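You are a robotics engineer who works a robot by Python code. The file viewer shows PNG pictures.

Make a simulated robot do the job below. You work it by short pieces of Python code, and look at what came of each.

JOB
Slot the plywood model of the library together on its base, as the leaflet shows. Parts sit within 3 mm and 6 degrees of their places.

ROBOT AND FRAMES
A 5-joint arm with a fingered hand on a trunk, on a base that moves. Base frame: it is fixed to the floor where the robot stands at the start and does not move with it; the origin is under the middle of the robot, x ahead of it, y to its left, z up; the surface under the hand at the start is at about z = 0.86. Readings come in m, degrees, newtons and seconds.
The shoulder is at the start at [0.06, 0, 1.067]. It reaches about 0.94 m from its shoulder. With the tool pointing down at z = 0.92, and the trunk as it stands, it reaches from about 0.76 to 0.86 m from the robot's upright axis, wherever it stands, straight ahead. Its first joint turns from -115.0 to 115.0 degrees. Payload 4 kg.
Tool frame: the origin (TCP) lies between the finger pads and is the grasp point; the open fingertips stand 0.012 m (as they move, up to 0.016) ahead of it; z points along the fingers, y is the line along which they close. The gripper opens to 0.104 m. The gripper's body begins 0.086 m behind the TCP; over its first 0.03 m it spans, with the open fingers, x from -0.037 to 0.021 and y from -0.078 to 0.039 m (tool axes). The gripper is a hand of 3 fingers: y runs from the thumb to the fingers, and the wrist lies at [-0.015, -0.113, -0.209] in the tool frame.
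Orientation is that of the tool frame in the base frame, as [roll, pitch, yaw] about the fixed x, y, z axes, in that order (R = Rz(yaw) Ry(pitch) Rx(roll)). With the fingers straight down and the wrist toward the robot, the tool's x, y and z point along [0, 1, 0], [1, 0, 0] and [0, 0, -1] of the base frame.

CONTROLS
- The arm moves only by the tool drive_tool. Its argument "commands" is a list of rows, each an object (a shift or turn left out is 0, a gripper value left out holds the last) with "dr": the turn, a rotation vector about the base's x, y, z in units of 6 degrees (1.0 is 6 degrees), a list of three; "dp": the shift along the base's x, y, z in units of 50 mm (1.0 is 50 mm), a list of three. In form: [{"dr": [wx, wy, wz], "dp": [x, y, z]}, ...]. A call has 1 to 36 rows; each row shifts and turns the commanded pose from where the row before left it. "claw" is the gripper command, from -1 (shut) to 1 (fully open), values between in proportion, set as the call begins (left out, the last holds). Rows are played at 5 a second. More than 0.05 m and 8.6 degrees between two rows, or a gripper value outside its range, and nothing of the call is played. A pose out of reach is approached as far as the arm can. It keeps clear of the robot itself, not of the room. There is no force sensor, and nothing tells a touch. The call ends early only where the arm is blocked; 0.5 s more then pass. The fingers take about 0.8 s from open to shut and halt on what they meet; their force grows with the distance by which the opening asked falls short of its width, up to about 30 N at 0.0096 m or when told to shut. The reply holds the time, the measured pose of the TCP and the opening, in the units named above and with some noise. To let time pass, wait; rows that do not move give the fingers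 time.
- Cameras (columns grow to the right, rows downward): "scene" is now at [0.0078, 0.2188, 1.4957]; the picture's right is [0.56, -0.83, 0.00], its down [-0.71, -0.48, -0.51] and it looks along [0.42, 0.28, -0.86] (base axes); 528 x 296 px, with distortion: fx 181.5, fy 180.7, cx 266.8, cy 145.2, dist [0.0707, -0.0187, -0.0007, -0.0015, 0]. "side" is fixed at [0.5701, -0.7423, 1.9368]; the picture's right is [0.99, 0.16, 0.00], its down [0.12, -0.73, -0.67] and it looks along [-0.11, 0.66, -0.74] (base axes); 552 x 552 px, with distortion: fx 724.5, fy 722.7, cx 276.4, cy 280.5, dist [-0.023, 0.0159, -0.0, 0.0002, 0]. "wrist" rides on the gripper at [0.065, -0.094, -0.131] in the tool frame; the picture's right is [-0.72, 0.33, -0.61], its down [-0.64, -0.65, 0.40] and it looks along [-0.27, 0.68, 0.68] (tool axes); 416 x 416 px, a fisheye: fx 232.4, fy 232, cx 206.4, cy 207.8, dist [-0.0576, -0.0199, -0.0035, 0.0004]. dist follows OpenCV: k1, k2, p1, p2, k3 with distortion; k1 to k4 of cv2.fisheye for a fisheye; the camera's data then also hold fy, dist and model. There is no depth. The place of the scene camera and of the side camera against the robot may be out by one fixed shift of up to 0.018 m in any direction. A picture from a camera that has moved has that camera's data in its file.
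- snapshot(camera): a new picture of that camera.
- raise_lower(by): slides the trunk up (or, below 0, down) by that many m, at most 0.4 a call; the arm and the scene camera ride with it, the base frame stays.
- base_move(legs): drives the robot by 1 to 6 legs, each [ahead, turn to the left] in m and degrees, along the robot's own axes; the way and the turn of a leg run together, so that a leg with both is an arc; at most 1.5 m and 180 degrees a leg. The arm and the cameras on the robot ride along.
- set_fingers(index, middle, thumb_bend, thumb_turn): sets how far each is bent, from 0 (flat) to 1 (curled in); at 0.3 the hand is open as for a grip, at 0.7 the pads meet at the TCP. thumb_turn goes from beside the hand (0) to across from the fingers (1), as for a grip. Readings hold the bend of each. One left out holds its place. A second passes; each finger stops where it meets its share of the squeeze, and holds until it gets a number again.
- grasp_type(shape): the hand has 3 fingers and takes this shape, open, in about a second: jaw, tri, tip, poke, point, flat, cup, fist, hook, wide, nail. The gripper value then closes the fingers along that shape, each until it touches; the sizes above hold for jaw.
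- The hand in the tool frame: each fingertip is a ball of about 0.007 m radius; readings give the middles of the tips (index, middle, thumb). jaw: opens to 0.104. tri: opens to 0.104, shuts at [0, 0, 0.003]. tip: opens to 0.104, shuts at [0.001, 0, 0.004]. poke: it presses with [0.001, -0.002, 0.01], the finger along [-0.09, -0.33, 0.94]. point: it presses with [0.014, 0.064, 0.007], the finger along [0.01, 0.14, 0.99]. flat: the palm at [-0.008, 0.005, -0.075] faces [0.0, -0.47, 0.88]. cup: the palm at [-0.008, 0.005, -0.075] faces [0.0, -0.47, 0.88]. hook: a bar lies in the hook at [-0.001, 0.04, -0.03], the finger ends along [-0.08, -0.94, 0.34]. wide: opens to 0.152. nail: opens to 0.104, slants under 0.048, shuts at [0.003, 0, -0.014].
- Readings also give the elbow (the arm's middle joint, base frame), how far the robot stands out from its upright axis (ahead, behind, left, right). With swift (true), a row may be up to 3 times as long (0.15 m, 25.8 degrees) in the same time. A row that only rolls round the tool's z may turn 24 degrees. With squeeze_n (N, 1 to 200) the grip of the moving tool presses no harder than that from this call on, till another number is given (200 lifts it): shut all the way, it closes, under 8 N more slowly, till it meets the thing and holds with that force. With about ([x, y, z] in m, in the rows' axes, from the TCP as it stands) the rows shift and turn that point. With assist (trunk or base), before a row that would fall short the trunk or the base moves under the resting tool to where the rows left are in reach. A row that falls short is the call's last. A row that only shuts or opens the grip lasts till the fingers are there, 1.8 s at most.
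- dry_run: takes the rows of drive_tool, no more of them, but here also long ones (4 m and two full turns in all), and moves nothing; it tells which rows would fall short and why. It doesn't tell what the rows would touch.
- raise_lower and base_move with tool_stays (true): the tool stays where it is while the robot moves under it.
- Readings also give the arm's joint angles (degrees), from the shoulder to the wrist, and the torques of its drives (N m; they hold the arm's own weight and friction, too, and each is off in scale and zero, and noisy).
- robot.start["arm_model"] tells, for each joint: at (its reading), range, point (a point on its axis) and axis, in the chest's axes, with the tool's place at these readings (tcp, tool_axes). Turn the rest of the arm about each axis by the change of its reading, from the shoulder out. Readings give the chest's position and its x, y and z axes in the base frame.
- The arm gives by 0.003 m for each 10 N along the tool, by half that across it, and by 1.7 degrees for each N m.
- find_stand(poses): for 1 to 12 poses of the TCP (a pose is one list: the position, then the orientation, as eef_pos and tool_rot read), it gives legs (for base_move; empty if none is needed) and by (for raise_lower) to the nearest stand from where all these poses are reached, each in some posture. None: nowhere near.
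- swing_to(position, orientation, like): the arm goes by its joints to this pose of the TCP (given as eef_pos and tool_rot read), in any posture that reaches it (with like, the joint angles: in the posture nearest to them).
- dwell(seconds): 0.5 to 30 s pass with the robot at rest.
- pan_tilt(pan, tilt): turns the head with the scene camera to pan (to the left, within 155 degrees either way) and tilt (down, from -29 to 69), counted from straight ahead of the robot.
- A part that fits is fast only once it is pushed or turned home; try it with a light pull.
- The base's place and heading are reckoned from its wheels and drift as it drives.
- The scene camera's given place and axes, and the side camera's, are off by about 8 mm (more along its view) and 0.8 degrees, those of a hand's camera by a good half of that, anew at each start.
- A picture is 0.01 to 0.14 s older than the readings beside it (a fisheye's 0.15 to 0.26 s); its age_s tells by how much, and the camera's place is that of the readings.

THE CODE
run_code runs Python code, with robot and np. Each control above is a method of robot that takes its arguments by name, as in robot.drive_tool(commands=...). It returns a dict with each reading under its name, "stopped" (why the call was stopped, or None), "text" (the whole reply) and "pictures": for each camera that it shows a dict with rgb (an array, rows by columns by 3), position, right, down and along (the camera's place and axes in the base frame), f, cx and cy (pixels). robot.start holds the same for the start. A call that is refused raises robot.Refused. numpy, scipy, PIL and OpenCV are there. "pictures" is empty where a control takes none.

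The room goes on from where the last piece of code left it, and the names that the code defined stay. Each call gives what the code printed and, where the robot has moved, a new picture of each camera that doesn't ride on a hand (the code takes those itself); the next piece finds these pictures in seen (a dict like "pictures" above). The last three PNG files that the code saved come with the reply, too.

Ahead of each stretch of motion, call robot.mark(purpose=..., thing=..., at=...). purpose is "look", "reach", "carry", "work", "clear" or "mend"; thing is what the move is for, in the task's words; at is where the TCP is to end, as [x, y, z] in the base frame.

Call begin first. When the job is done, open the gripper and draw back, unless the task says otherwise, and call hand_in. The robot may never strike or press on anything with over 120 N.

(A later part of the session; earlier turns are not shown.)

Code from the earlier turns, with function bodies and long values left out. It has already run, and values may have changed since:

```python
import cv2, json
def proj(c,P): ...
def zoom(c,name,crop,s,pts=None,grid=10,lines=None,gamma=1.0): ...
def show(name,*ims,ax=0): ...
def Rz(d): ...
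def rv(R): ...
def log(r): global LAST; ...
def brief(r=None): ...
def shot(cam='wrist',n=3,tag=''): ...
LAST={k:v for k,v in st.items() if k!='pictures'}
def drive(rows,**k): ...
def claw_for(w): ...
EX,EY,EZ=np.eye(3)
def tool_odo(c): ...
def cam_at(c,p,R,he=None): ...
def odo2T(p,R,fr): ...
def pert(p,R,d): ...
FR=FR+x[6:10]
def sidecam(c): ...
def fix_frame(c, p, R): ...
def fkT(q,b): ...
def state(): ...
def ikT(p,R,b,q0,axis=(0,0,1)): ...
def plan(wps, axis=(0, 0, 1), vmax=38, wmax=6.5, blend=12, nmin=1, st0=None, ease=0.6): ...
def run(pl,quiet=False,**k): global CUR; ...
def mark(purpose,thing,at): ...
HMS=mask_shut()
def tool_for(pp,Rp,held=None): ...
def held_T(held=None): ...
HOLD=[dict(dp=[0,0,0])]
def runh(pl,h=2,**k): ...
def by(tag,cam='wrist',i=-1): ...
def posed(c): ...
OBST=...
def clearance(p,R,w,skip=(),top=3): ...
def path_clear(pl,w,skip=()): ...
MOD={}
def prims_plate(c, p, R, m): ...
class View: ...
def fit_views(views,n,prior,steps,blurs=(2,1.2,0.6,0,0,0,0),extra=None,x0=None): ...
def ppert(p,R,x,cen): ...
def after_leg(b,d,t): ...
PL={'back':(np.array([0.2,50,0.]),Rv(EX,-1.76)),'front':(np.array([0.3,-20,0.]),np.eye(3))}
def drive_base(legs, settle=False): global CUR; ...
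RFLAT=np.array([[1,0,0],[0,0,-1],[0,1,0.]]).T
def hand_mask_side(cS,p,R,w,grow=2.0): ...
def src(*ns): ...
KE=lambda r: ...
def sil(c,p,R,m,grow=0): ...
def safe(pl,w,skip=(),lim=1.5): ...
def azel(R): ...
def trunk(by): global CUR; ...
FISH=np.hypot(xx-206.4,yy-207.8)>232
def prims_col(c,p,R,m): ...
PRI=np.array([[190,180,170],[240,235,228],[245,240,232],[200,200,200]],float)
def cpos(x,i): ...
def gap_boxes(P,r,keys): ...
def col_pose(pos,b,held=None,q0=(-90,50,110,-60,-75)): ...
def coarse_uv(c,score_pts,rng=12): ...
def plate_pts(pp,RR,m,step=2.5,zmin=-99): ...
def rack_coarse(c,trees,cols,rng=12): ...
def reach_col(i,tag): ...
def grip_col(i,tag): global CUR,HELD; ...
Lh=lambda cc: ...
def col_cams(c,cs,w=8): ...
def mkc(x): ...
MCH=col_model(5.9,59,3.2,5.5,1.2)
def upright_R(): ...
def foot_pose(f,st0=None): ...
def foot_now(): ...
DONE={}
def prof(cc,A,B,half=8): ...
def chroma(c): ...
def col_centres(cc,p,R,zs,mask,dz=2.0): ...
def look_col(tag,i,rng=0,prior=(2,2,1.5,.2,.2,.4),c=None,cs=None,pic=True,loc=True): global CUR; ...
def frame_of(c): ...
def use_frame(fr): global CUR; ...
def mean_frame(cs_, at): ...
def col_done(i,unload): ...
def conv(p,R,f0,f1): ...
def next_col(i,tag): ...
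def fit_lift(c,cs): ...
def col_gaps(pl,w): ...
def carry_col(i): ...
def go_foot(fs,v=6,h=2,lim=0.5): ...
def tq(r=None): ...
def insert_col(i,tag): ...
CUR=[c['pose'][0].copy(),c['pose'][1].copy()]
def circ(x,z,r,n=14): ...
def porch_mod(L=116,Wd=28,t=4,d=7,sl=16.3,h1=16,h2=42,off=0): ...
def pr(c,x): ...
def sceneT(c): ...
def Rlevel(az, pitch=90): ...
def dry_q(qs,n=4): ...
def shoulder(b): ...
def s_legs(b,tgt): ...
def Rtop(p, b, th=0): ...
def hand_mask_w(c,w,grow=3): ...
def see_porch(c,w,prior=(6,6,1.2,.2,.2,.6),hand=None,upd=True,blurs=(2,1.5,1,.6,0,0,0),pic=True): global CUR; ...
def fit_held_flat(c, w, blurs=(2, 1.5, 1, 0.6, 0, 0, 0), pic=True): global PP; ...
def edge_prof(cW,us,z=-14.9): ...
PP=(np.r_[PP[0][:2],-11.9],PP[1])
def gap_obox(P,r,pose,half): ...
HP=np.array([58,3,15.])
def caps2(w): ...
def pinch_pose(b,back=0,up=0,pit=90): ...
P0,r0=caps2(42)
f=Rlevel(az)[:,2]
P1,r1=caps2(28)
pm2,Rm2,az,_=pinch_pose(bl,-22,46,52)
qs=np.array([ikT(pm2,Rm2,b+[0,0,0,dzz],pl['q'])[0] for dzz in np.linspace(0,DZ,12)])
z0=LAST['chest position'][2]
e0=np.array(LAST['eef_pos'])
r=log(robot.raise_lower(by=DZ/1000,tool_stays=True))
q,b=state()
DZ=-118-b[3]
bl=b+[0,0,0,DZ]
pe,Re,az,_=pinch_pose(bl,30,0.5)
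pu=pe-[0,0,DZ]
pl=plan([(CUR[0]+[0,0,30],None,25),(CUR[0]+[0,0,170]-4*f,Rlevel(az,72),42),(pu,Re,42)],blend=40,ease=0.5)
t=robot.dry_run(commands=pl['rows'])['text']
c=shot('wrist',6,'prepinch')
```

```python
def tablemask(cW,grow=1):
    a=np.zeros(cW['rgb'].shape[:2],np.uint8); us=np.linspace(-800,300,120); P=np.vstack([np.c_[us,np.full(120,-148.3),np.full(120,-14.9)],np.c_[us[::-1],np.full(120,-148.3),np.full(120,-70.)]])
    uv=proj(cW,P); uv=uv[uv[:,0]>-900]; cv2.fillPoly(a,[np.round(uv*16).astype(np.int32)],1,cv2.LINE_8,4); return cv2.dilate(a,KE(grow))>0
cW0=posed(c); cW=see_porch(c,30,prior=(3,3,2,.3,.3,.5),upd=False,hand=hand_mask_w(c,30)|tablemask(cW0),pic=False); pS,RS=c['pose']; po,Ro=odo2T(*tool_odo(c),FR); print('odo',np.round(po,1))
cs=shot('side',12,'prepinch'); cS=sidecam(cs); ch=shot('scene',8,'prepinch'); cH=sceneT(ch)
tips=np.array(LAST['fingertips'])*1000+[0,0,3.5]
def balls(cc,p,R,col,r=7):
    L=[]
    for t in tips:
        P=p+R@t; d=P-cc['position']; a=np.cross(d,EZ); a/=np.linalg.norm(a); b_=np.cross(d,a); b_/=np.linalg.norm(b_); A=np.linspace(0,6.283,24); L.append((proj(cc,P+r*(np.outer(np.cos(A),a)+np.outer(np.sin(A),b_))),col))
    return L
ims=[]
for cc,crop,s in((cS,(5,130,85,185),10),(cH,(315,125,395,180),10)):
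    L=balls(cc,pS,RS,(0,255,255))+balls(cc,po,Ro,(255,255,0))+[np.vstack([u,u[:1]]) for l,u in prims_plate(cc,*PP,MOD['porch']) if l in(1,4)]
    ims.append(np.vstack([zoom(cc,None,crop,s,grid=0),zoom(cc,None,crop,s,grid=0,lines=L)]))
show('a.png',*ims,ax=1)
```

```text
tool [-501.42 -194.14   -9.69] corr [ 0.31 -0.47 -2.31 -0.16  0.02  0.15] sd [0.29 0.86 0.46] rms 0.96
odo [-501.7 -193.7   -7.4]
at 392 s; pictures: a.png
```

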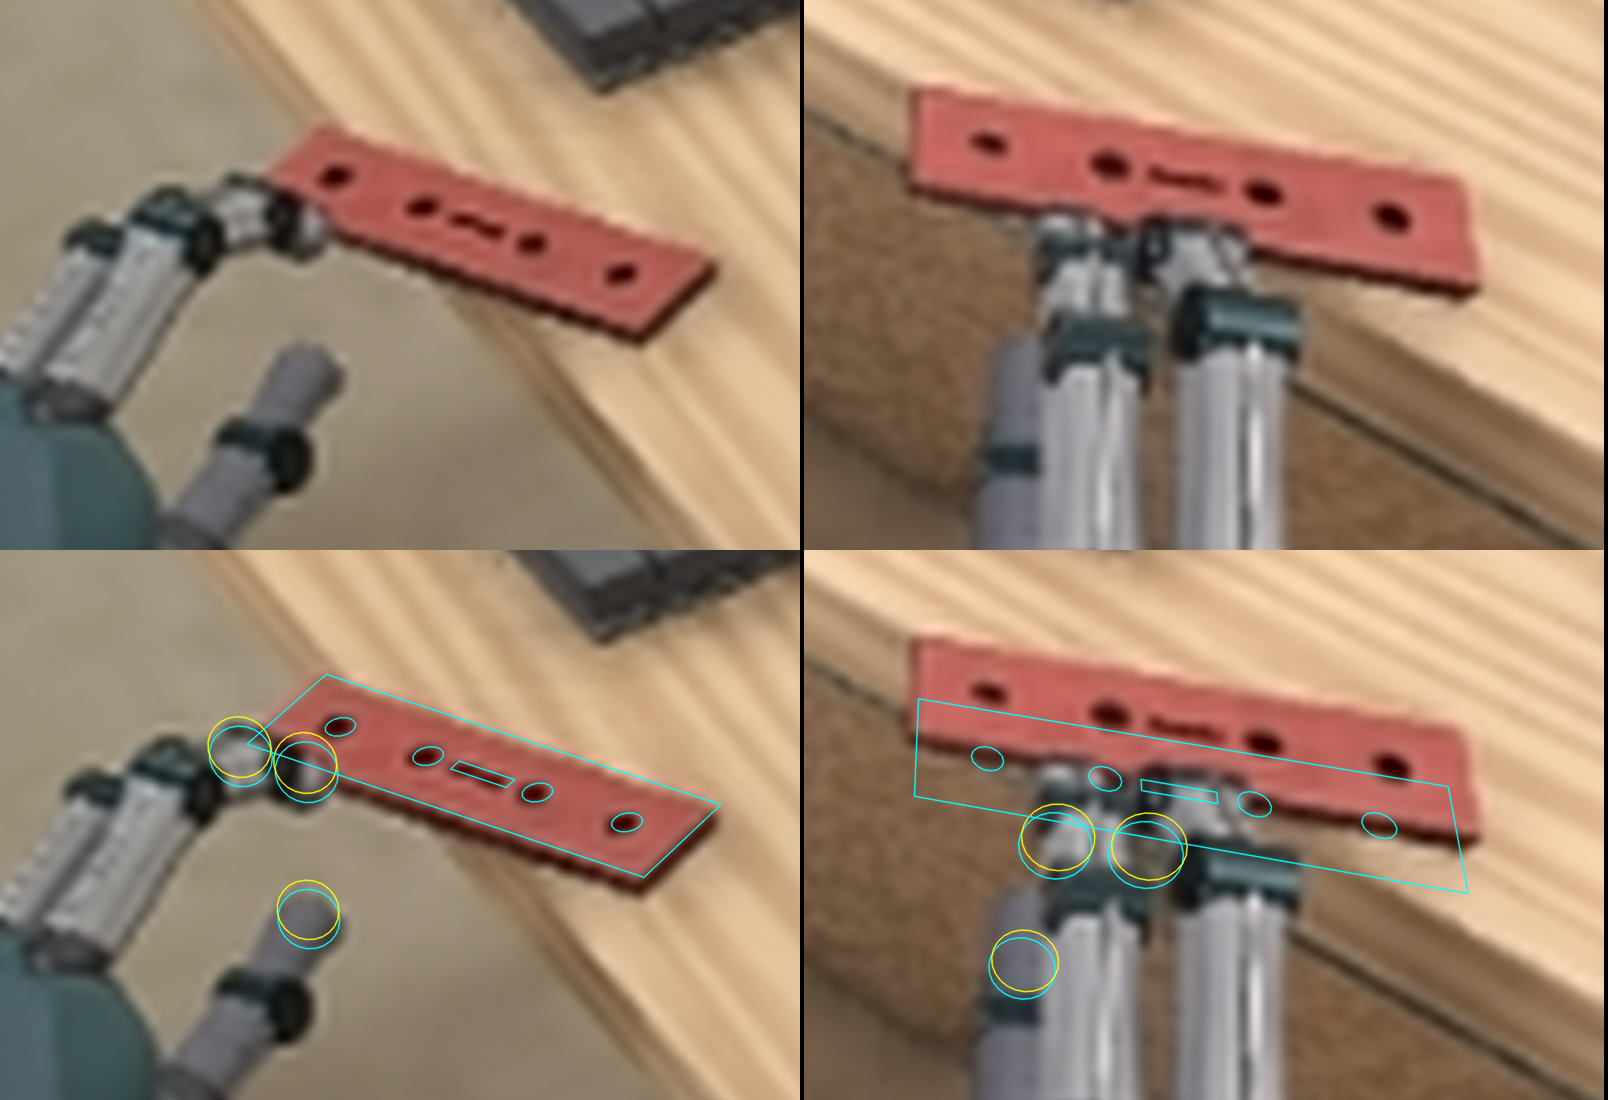

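```python
pS=pS+[0,0,-0.4]; fix_frame(c,pS,RS); CUR=[pS.copy(),RS.copy()]
q,b=state(); pg,Rg,az,qg=pinch_pose(b,0,2.0); pl=plan([(pg,Rg,9)],ease=0.6); P1,r1=caps2(22)
print([round(gap_obox(p+P1@R.T,r1,PP,HP),1) for p,R in pl['poses']],[round(gap_boxes(p+P1@R.T,r1,['table'])[0],1) for p,R in pl['poses']],pl['left'])
mark('reach','porch roof',pg); runh(pl,2,claw=claw_for(0.022))
def three_views(tag,w,plate,cropS=None,cropH=None,fitw=True):
    global tips
    c=shot('wrist',6,tag); c['pose']=tuple(CUR); cs=shot('side',12,tag); cS=sidecam(cs); ch=shot('scene',8,tag); cH=sceneT(ch); tips=np.array(LAST['fingertips'])*1000+[0,0,3.5]
    return c,cS,cH
c,cS,cH=three_views('atpinch',22,PP)
cW=see_porch(c,22,prior=(1.5,1.5,1.5,.3,.3,.4),upd=False,hand=hand_mask_w(c,22)|tablemask(posed(c))); pS,RS=c['pose']; print('aim',np.round(CUR[0],1))
# the head camera is set right on the plate itself
def head_on(cH,pose,m,msk):
    def hc(x): d=dict(cH); d['position']=cH['position']+x[:3]; d['up']=EZ; return d
    v=View(hc(HOFF),lambda _,x:prims_plate(hc(x),*pose,m),msk,1); x,sd,dx=fit_views([v],3,[30,30,30],[.3,.3,.3],blurs=(2,1.5,1,.6,0,0,0),x0=HOFF); return hc(x),x
d=cH['down']; HOFF=d*12.; cH2=dict(cH); cH2['position']=cH['position']+HOFF; mskH=hand_mask_side(cH2,pS,RS,22,4)
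cH2,HOFF=head_on(cH,PP,MOD['porch'],mskH); print('head offset',np.round(HOFF,1))
ims=[]
for cc,crop,s in((cS,(5,130,85,185),10),(cH2,(315,120,395,175),10)):
    L=balls(cc,pS,RS,(0,255,255))+[np.vstack([u,u[:1]]) for l,u in prims_plate(cc,*PP,MOD['porch']) if l in(1,4)]
    ims.append(np.vstack([zoom(cc,None,crop,s,grid=0),zoom(cc,None,crop,s,grid=0,lines=L)]))
show('b.png',*ims,ax=1); print('tips on the plate (s, down, n)',np.round((pS+tips@RS.T-PP[0])@PP[1],1).tolist())
```

```text
[19.5, 15.9, 10.7, 6.9, 6.3, 6.3] [31.5, 27.8, 21.8, 15.0, 9.0, 5.3] -6.596294274699287e-08
aim [-516.9 -168.    -9.9] left -0.00 rows 7
t 393.1 eef [-517.5 -168.5   -8. ] [89.8, 0.3, 163.4] open 0.0222 q [-90.3, 20.4, 137.0, -104.6, -0.4] tq [-0.07, -16.06, -4.86, -0.64, 0.04] base [-0.3413, 0.0408, -16.6] chestz 0.7574
tool [-516.64 -168.33  -10.19] corr [ 0.46  0.13 -1.47 -0.32  0.    0.38] sd [0.07 0.19 0.14] rms 0.62
aim [-516.9 -168.    -9.9]
head offset [  4.8  -4.  -12.3]
tips on the plate (s, down, n) [[-34.8, -20.2, -8.8], [-17.4, -19.5, -7.4], [-28.7, 17.8, -9.7]]
at 393 s; pictures: scene, side, a.png, b.png
```

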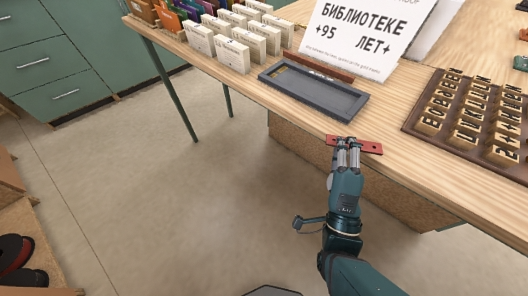

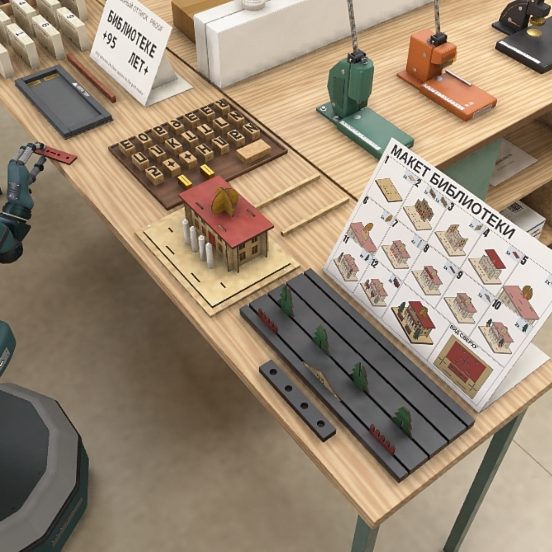

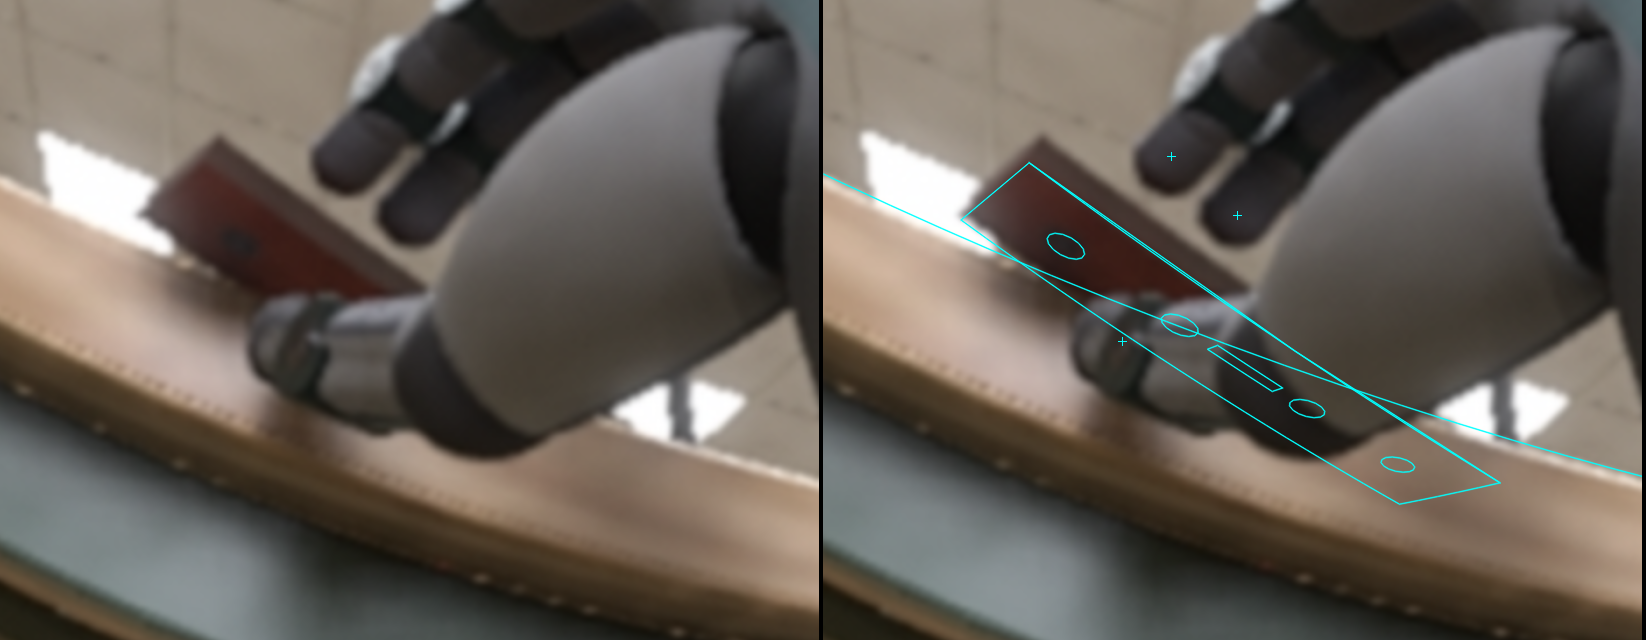

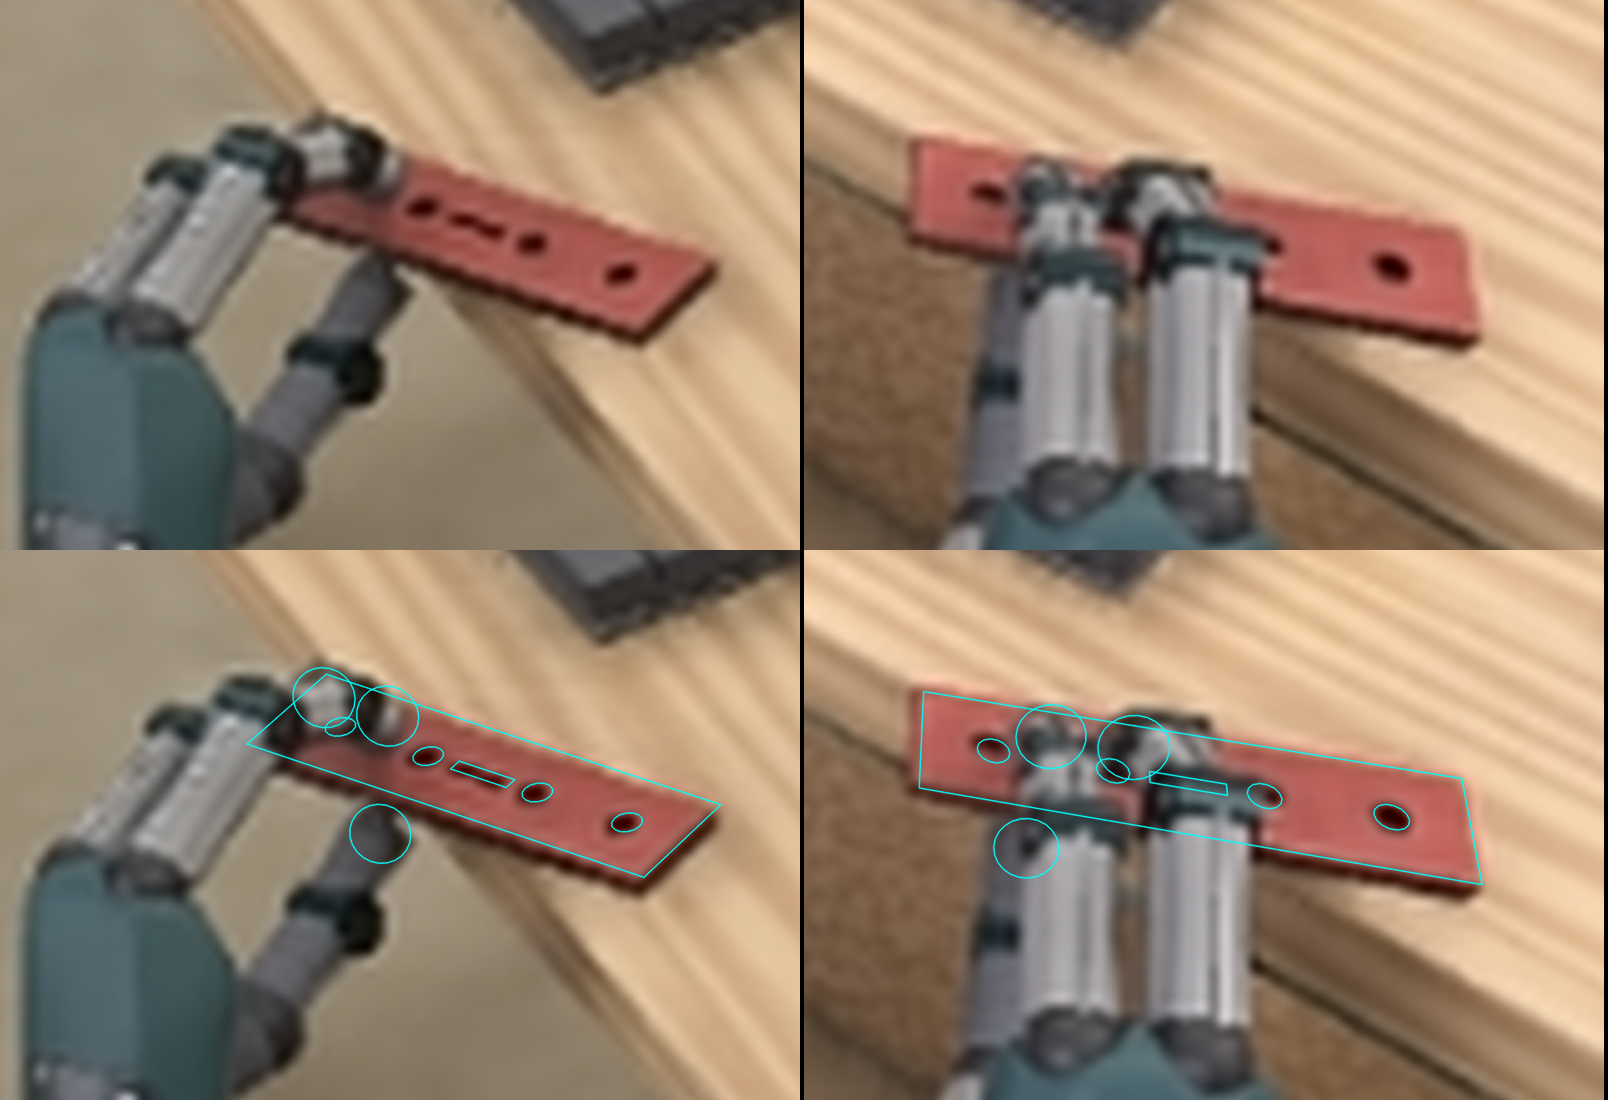

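```python
fix_frame(c,pS,RS); CUR=[pS.copy(),RS.copy()]; mark('reach','porch roof',CUR[0])
pl=plan([(CUR[0]+0.9*f+[0,0,0.2],None,3)],ease=0); run(pl,quiet=True); drive(HOLD*1,claw=-1,squeeze_n=16); print(LAST['opening'],LAST['fingertips'])
HELD=dict(kind='porch',p=CUR[1].T@(PP[0]-CUR[0]),R=CUR[1].T@PP[1],box=(-58,58,-15,15)); H0=dict(HELD); print(np.round(HELD['p'],1))
mark('carry','porch roof',[-29,-70,66]); runh(plan([(CUR[0]+[0,0,5],None,3),(CUR[0]+[0,0,22],None,8)],ease=0.3),2); print(LAST['opening'],LAST['fingertips'])
c,cS,cH=three_views('liftporch',6,PP); pT,RT_=held_T(); cW=posed(c); cH['position']=cH['position']+HOFF
ims=[]
for cc,s in((cW,560),(cS,560),(cH,560)):
    pr=prims_plate(cc,pT,RT_,MOD['porch']); uv=np.vstack([u for l,u in pr]); crop=tuple(np.r_[np.floor(uv.min(0))-10,np.ceil(uv.max(0))+10].astype(int)); s=s/(crop[2]-crop[0])
    ims.append(np.vstack([zoom(cc,None,crop,s,grid=0,gamma=.8),zoom(cc,None,crop,s,grid=0,gamma=.8,lines=[np.vstack([u,u[:1]]) for l,u in pr if l in(1,4)])]))
show('a.png',*ims,ax=1)
```

```text
0.0008 [[0.0057, 0.0073, 0.0043], [-0.0108, 0.0067, 0.0044], [0.0005, -0.0093, 0.0031]]
[-29.4  -2.   13.2]
aim [-517.1 -167.6   12. ] left 0.00 rows 7
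t 396.4 eef [-518.1 -166.8   14.4] [89.9, 0.3, 163.4] open 0.0012 q [-90.2, 16.7, 136.8, -100.7, -0.4] tq [0.21, -14.22, -5.47, -0.83, 0.13] base [-0.3413, 0.0408, -16.6] chestz 0.7574
0.0012 [[0.0057, 0.0073, 0.0043], [-0.0108, 0.0067, 0.0044], [0.001, -0.0068, 0.0034]]
at 396 s; pictures: scene, side, a.png
```

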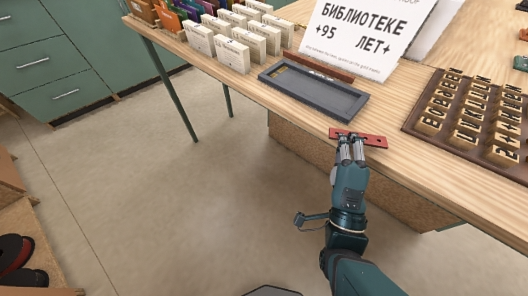

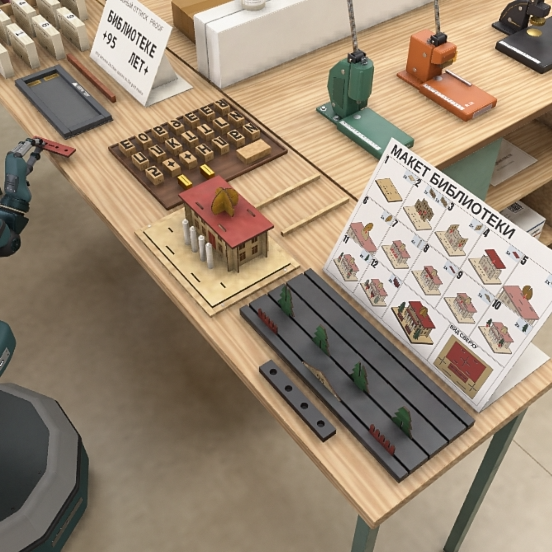

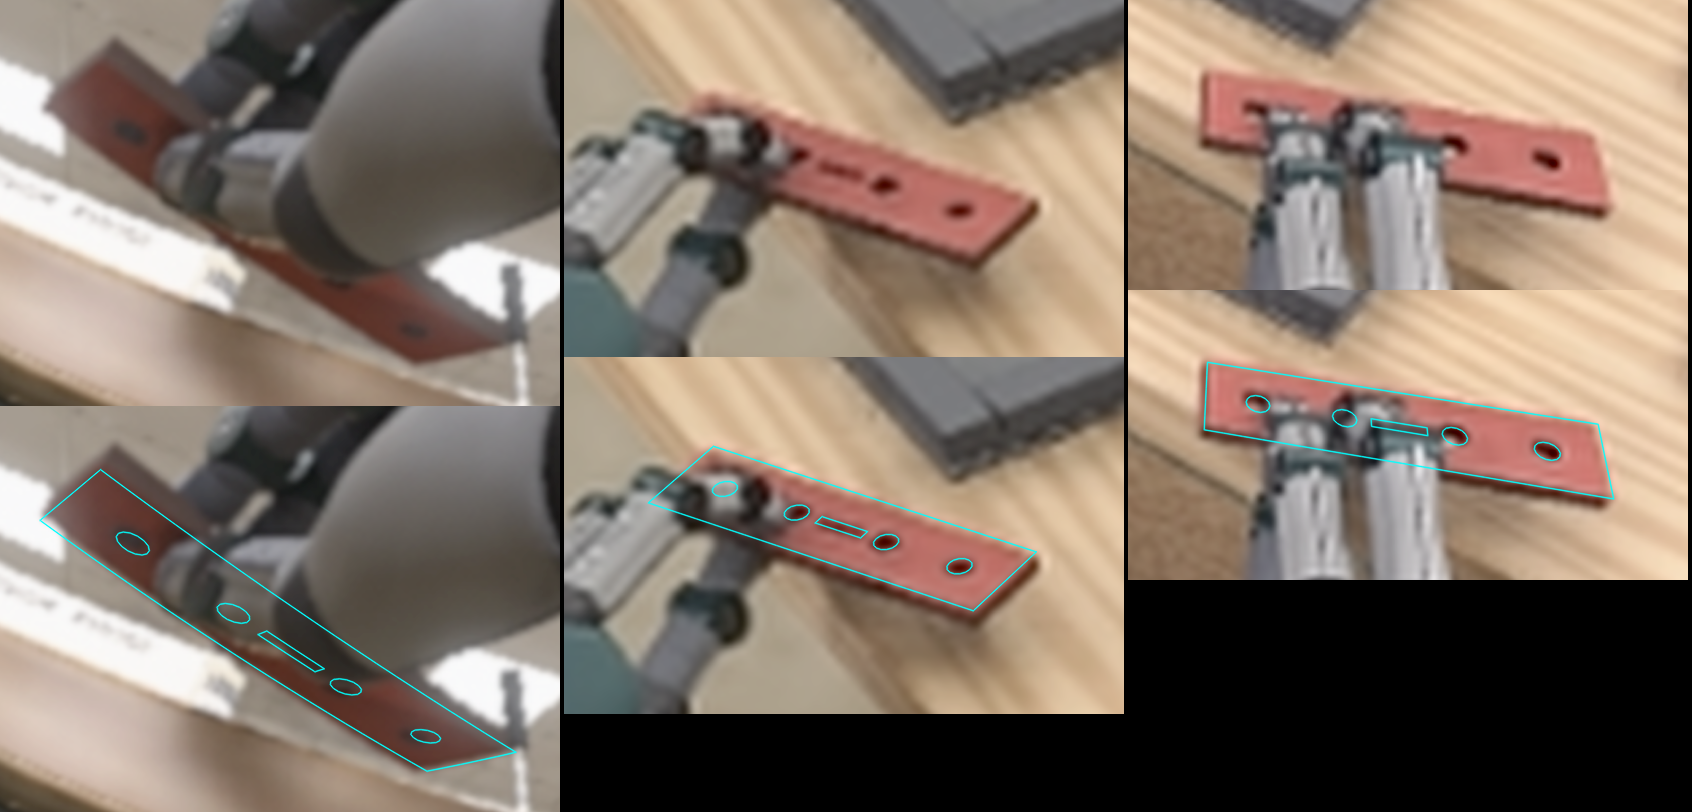

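```python
m=MOD['porch']; cenP=np.array([-29,0,-8.5])
def fit_inhand3(c,cS,cH,hprior=(2,1,2,5,2,3),blurs=(2,1.2,.6,0,0,0)):
    p,R=c['pose']; cW=posed(c); hp,hR=HELD['p'],HELD['R']
    for cc in(cW,cS,cH): cc['up']=EZ
    def part(x): a,B=ppert(hp,hR,x,cenP); return p+R@a,R@B
    def sh(x,o): a,B=part(x); return a+o,B
    vs=[View(cW,lambda cc,x:prims_plate(cc,*part(x),m),HMS|FISH,1),View(cS,lambda cc,x:prims_plate(cc,*sh(x,x[6:9]),m),hand_mask_side(cS,p,R,3,3),1),View(cH,lambda cc,x:prims_plate(cc,*sh(x,x[9:12]),m),hand_mask_side(cH,p,R,3,5),1)]
    x,sd,dx=fit_views(vs,12,np.r_[hprior,[1]*3,[1.5]*3],[.2,.2,.3,.4,.4,.4]+[.2]*6,blurs=blurs); a,B=ppert(hp,hR,x,cenP); HELD.update(p=a,R=B)
    print('moved',np.round(x,2),'sd',np.round(sd[:6],2),[round(float(v.rms),2) for v in vs]); ims=[]
    for cc,o in((cW,0),(cS,x[6:9]),(cH,x[9:12])):
        pr=prims_plate(cc,*sh(x,o),m); uv=np.vstack([u for l,u in pr]); crop=tuple(np.r_[np.floor(uv.min(0))-6,np.ceil(uv.max(0))+6].astype(int)); s=560/(crop[2]-crop[0])
        ims.append(zoom(cc,None,crop,s,grid=0,gamma=.8,lines=[np.vstack([u,u[:1]]) for l,u in pr if l in(1,4)]))
    show('a.png',*ims,ax=1); return x
x=fit_inhand3(c,cS,cH); pT,RT_=held_T(); print('plate',np.round(pT,1),np.round(rv(RT_@RFLAT.T),2),'in tool',np.round(HELD['p'],1))
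print('tips on the plate',np.round((tips-HELD['p'])@HELD['R'],1).tolist())
PT=np.array([0,-55,64.]); pp,RR=tool_for(PT,RFLAT); print(np.round(pp,1),np.round(azel(RR),2))
```

```text
moved [ 0.03 -1.19  1.34 -0.57 -0.88  1.2  -0.65 -1.81 -1.54  0.74 -0.58 -0.62] sd [0.06 0.1  0.13 0.14 0.08 0.06] [0.95, 1.16, 1.13]
plate [-499.5 -139.6   10.6] [-0.84  1.04 27.97] in tool [-29.4  -1.4  14.9]
tips on the plate [[-34.9, -7.9, -9.0], [-18.4, -7.7, -8.0], [-29.9, 6.1, -9.5]]
[-28.7 -71.4  64.6] [ 93.9  -37.42]
at 396 s; pictures: a.png
```

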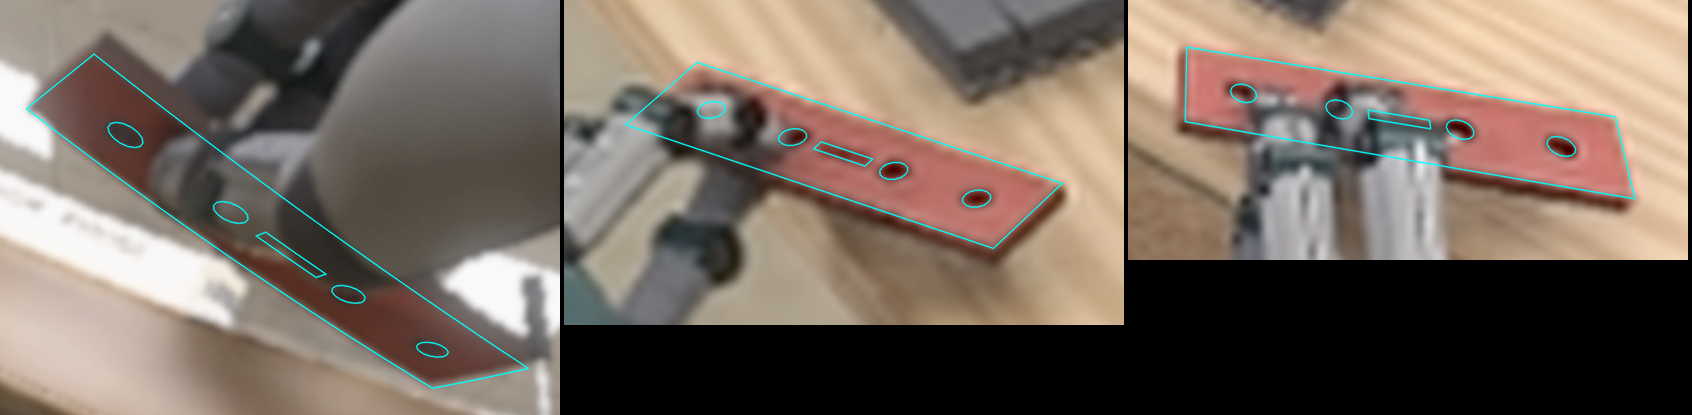

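```python
q,b=state(); az4=azel(RR)[0]; hd=10.; D4=540
sh2=pp-Rz(az4)@[D4,15.1,0]; S2=np.array([sh2[0]-60*np.cos(np.radians(hd)),sh2[1]-60*np.sin(np.radians(hd)),hd,b[3]]); legs=s_legs(b,S2); print(np.round(S2,1),np.round(legs,3))
q4,d,e=ikT(pp,RR,S2,np.array([-84,8,135,-88,0.])); print(np.round(q4,1),d)
qc=ikT(pp-Rz(az4)@[40,0,0]+[0,0,13],RR,S2,q4)[0]; pc,Rc=fkT(qc,b); print(np.round(qc,1),np.round(pc,1))
pl=safe(plan([(CUR[0]+[0,0,20],None,14),(pc,Rc,20)],blend=15,ease=0.5),4)
gs=[]
for i,(d_,t_) in enumerate(legs):
    b1=b if i==0 else after_leg(b,legs[0][0]*1000,legs[0][1])
    for k in np.linspace(0,1,8):
        bb=after_leg(b1,d_*1000*k,t_*k); p_,R_=fkT(qc,bb); Pp=p_+(HELD['p']+np.array([[x_,3,z_] for x_ in(-58,-30,0,30,58) for z_ in(-15,15)])@HELD['R'].T)@R_.T
        gs.append((clearance(p_,R_,4,top=1)[0][0],round(gap_boxes(Pp,np.zeros(len(Pp)),list(OBST))[0]),round(bb[1]-326)))
print(gs); assert min(g_[0] for g_ in gs)>15 and min(g_[1] for g_ in gs)>12
print(dry_q([qc,q4],n=3)[:30])
mark('carry','porch roof',pp); run(pl); q,b=state(); drive_base(s_legs(b,S2),settle=True); print(np.round(state()[1],1),LAST['opening'])
c,cS,cH=three_views('hoverporch',3,PP); cH['position']=cH['position']+HOFF; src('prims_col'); print(MCH)
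show('a.png',zoom(c,None,(60,110,300,350),4,grid=20,gamma=.8),np.vstack([zoom(cS,None,(140,190,240,270),6,grid=20),zoom(cH,None,(280,90,400,170),5,grid=20)]),ax=1)
```

```text
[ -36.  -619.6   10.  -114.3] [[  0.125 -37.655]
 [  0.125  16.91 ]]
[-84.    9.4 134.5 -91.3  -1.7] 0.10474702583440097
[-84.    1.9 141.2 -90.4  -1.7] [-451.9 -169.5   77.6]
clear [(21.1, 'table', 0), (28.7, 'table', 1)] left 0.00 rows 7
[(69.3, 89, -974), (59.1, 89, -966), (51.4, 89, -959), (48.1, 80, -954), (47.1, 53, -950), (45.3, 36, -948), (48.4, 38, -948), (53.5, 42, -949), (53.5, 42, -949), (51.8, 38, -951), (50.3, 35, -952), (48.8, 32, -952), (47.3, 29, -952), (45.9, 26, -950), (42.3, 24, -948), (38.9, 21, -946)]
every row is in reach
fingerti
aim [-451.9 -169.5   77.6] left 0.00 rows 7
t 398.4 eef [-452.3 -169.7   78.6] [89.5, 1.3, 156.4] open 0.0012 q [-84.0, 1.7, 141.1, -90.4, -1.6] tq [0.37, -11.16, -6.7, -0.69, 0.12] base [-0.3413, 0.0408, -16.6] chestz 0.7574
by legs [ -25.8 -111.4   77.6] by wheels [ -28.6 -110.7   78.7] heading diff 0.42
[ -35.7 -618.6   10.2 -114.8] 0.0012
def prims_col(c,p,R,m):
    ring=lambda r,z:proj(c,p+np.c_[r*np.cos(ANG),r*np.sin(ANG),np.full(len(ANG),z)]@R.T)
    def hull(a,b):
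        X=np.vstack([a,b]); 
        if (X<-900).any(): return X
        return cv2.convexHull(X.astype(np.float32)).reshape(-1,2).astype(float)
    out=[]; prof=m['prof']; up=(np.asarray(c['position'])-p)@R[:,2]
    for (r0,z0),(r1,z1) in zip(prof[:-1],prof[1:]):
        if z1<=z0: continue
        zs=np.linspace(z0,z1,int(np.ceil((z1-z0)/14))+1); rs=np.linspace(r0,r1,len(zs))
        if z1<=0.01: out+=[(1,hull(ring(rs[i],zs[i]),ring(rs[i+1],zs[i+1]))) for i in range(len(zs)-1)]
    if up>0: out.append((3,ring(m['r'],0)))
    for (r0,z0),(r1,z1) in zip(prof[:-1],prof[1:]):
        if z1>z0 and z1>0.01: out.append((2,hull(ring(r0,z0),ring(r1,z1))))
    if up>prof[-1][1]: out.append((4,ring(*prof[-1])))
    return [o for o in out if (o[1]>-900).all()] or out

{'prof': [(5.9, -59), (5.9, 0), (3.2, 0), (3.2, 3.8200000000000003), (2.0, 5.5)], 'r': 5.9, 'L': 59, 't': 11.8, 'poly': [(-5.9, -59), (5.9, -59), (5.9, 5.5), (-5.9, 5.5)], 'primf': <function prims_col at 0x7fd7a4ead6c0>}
at 402 s; pictures: scene, side, a.png
```

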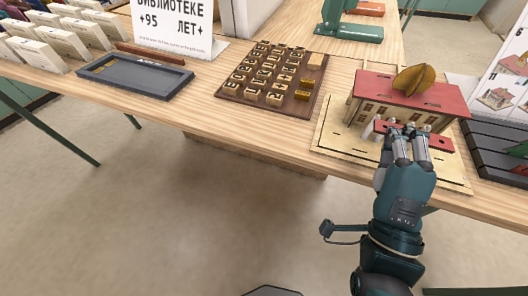

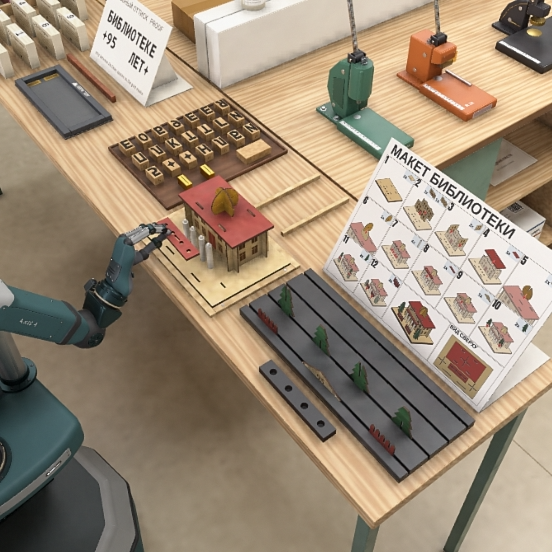

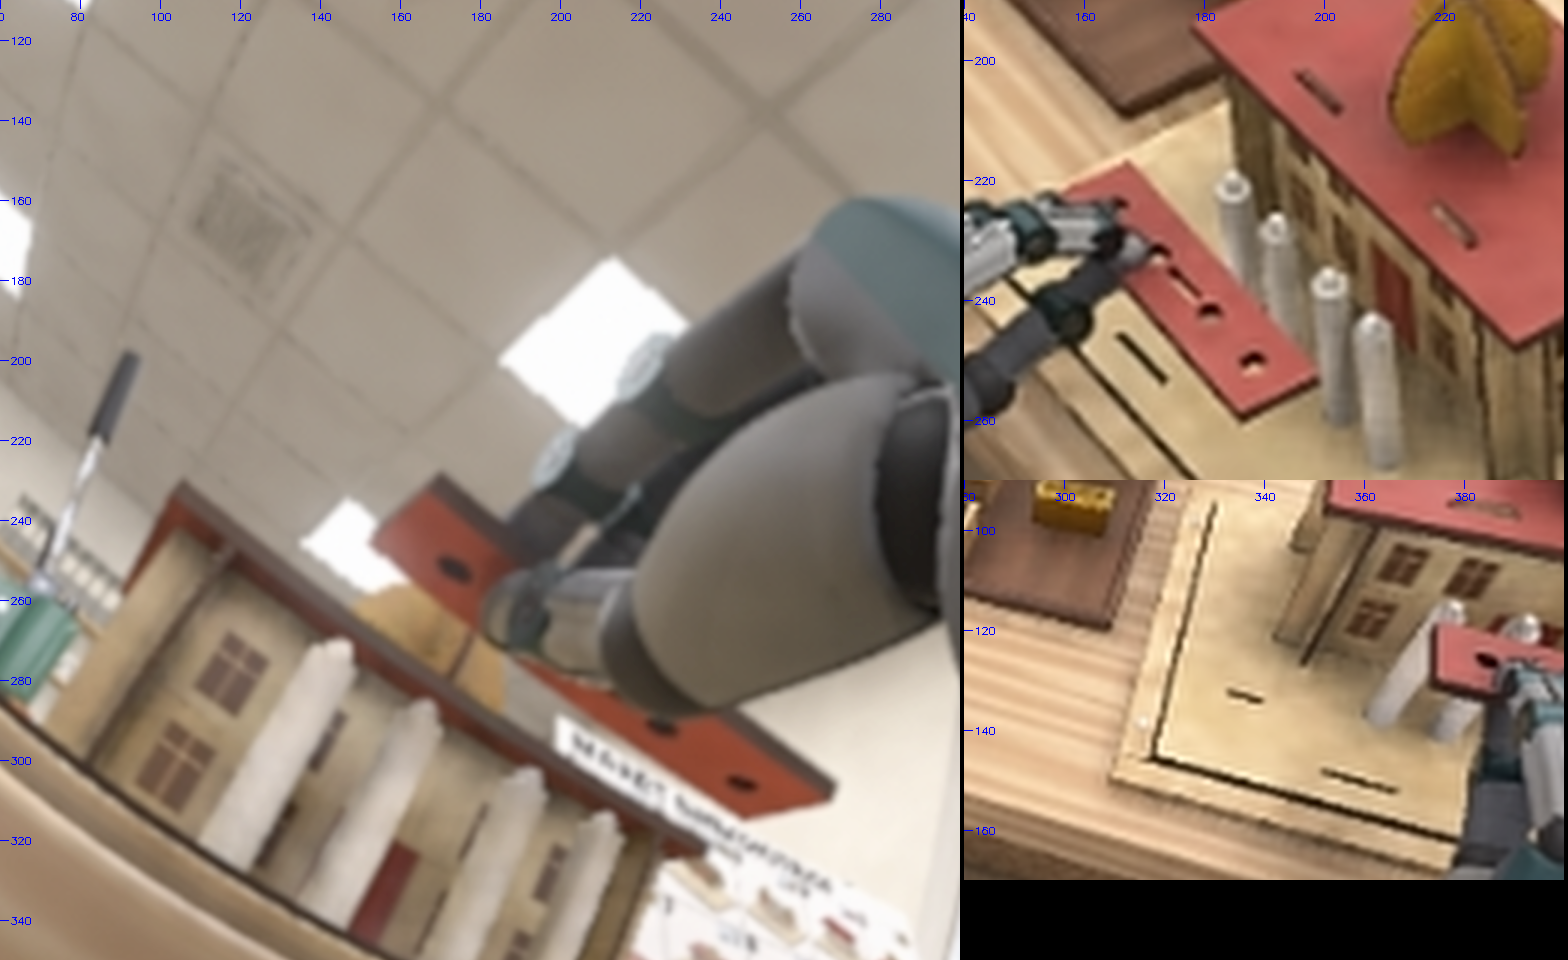

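```python
def cols_prims(cc,skip=()):
    o=[]
    for j in sorted(DONE,key=lambda j:-np.linalg.norm(DONE[j]-cc['position'])):
        if j not in skip: o+=prims_col(cc,DONE[j],np.eye(3),MCH)
    return o
def cols_sil(cc,g=0):
    a=np.zeros(cc['rgb'].shape[:2],bool)
    for j in DONE: a|=sil(cc,DONE[j],np.eye(3),MCH,g)
    return a
def look_porch(tag,prior=(2,2,1.5,.3,.3,.4),hprior=(1,.6,1,3,1.5,2),blurs=((2,1.2),(.7,0,0,0)),shots=None,pic=True,w=3):
    global CUR,HOFF
    if shots is None: c,cS,cH=three_views(tag,3,None)
    else: c,cS,cH=shots
    m=MOD['porch']; po,Ro=odo2T(*tool_odo(c),FR); hp,hR=HELD['p'],HELD['R']; cS['up']=EZ; h0=np.array(cH['position'])
    def tool(x): return pert(po,Ro,x[:6])
    def part(x): p,R=tool(x); a,B=ppert(hp,hR,x[6:12],cenP); return p+R@a,R@B
    def wc(x): d=cam_at(c,*tool(x)); d['up']=EZ; return d
    def hc(x): d=dict(cH); d['position']=h0+HOFF+x[12:15]; d['up']=EZ; return d
    x=np.zeros(15)
    for bl in blurs:
        cW=wc(x); ch=hc(x); pT=part(x); tl=tool(x); mh=hand_mask_side(ch,*tl,w,4); ms=hand_mask_side(cS,*tl,w,2.5); pin=np.zeros_like(HMS)
        for j in DONE: pin|=sil(cW,DONE[j],np.eye(3),MCH,1)
        vs=[View(cW,lambda _,x:prims_plate(wc(x),*part(x),m),HMS|FISH|pin,1),
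            View(cW,lambda _,x:cols_prims(wc(x)),HMS|FISH|tablemask(cW,10)|sil(cW,*pT,m,1),0.7),
            View(cS,lambda cc,x:prims_plate(cc,*part(x),m),ms|sil(cS,*PL['roof'],MOD['roof'],0),1.5),
            View(ch,lambda _,x:prims_plate(hc(x),*part(x),m),mh,1),
            View(ch,lambda _,x:cols_prims(hc(x)),mh|sil(ch,*pT,m,1),0.7),
            View(ch,lambda _,x:prims_plate(hc(x),*PL['roof'],MOD['roof']),mh|sil(ch,*pT,m,1)|sil(ch,*PL['domeA'],MOD['domeA'],2)|sil(ch,*PL['domeB'],MOD['domeB'],2),0.5)]
        vs[1].pri=PRI; vs[4].pri=PRI
        x,sd,dx=fit_views(vs,15,np.r_[prior,hprior,[6]*3],[.2,.2,.2,.05,.05,.05,.2,.2,.3,.4,.4,.4,.3,.3,.3],blurs=bl,x0=x)
    p,R=tool(x); c['pose']=(p,R); fix_frame(c,p,R); CUR=[p.copy(),R.copy()]; a,B=ppert(hp,hR,x[6:12],cenP); HELD.update(p=a,R=B); c['held']=dict(HELD); pT,RT_=part(x)
    print('tool',np.round(p,2),'corr',np.round(x[:6],2),'in hand',np.round(x[6:12],2),'head',np.round(x[12:],1),'rms',[round(float(v.rms),2) for v in vs])
    print('plate off',np.round(pT-PT,2),np.round(rv(RT_@RFLAT.T),2),'holes off',[np.round(pT+RT_@[s,3,0]-[s,-55,61],1).tolist() for s in(-42,42)],'tips',np.round((tips-a)@B,1).tolist())
    cW=wc(x); ch=hc(x); HOFF=HOFF+x[12:15]
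    if pic:
        ims=[]
        for cc,wd in((cW,800),(cS,430),(ch,430)):
            pr=prims_plate(cc,pT,RT_,m); pc=cols_prims(cc); uv=np.vstack([u for l,u in pr]+[u for l,u in pc if l!=1]); crop=tuple(np.r_[np.floor(uv.min(0))-8,np.ceil(uv.max(0))+8].astype(int)); s=wd/(crop[2]-crop[0])
            L=[np.vstack([u,u[:1]]) for l,u in pr if l in(1,4)]+[(np.vstack([u,u[:1]]),(255,255,0)) for l,u in pc if l!=1 or cc is cW]
            ims.append(np.vstack([zoom(cc,None,crop,s,grid=0,gamma=.8),zoom(cc,None,crop,s,grid=0,gamma=.8,lines=L)]))
        show('a.png',*ims,ax=1)
    return c,cW,cS,ch
cH['position']=cH['position']-HOFF
_=look_porch('hoverporch',prior=(6,6,2,.3,.3,1),blurs=((4,3,2.5,2),(2,1.5,1.2),(.7,0,0,0)),shots=(c,cS,cH))
```

```text
tool [ -25.9  -117.95   77.07] corr [ 0.53 -6.53 -0.77 -0.53  0.3  -0.45] in hand [ 0.34 -0.67  2.05  0.05  0.38  2.33] head [ 1.5 -0.1 -2.7] rms [0.76, 1.17, 2.51, 1.62, 1.79, 1.3]
plate off [  3.17 -44.76  11.62] [-0.31  2.71 -0.53] holes off [[3.1, -44.4, 13.6], [3.0, -45.2, 9.6]] tips [[-35.5, -6.9, -11.1], [-18.7, -7.1, -10.2], [-29.3, 8.4, -12.6]]
at 402 s; pictures: a.png
```

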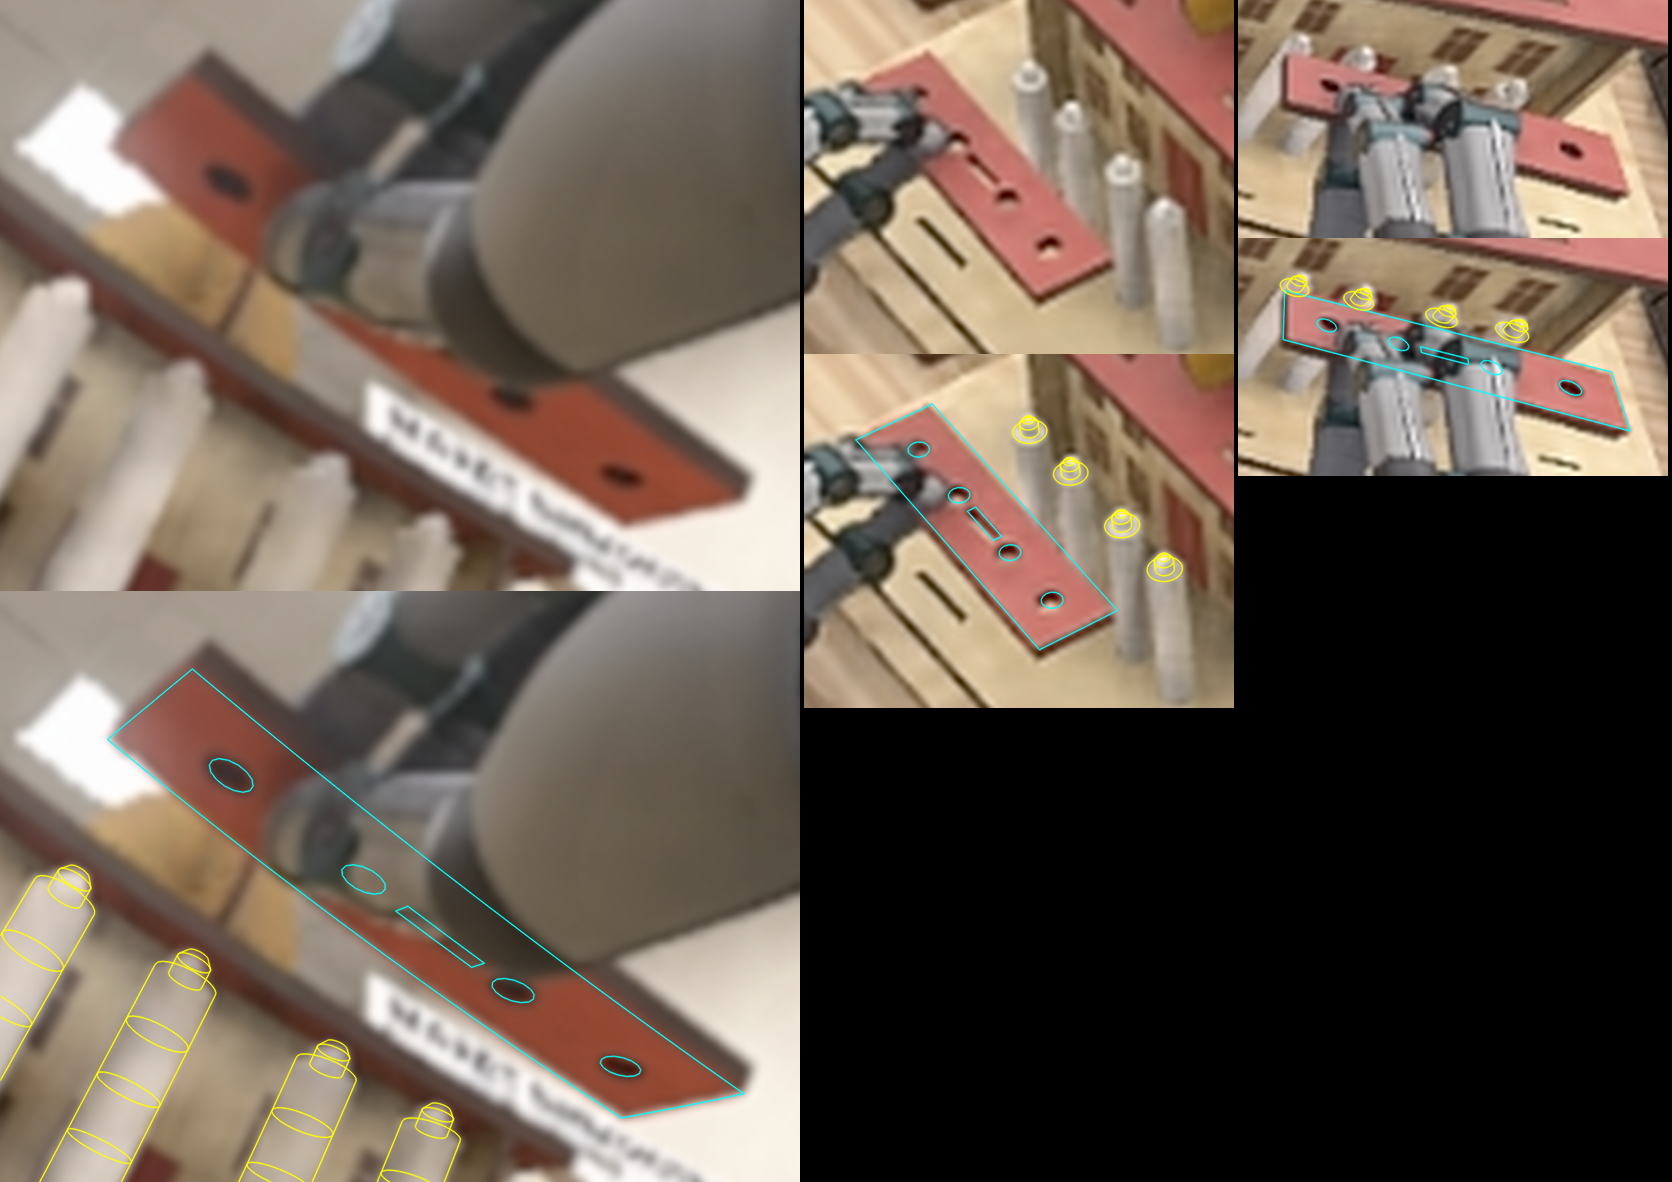

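```python
c1=by('liftporch'); c2=by('hoverporch'); c3=shot('wrist',6,'hoverporch_again'); crop=(140,215,285,325)
G=[]
for x_ in range(140,286,10): G.append((np.array([[x_,215],[x_,325]]),(0,255,255)))
for y_ in range(220,326,10): G.append((np.array([[140,y_],[285,y_]]),(0,255,255)))
def dots(cc):
    a=zoom(cc,None,crop,5.6,grid=10,gamma=.7); 
    for x_ in range(140,286,10):
        for y_ in range(220,326,10): cv2.circle(a,(int((x_-140)*5.6),int((y_-215)*5.6)),1,(0,255,255),-1)
    return a
show('a.png',np.vstack([np.hstack([dots(c1),dots(c2)]),np.hstack([dots(c3),zoom(cS,None,(145,210,205,256),13.4,grid=0)[:616,:812] if False else dots(by('atpinch'))])]))
print(LAST['fingertips'],LAST['opening'])
```

```text
[[0.0057, 0.0073, 0.0043], [-0.0111, 0.0064, 0.0042], [0.0006, -0.0084, 0.0023]] 0.0012
at 402 s; pictures: a.png
```

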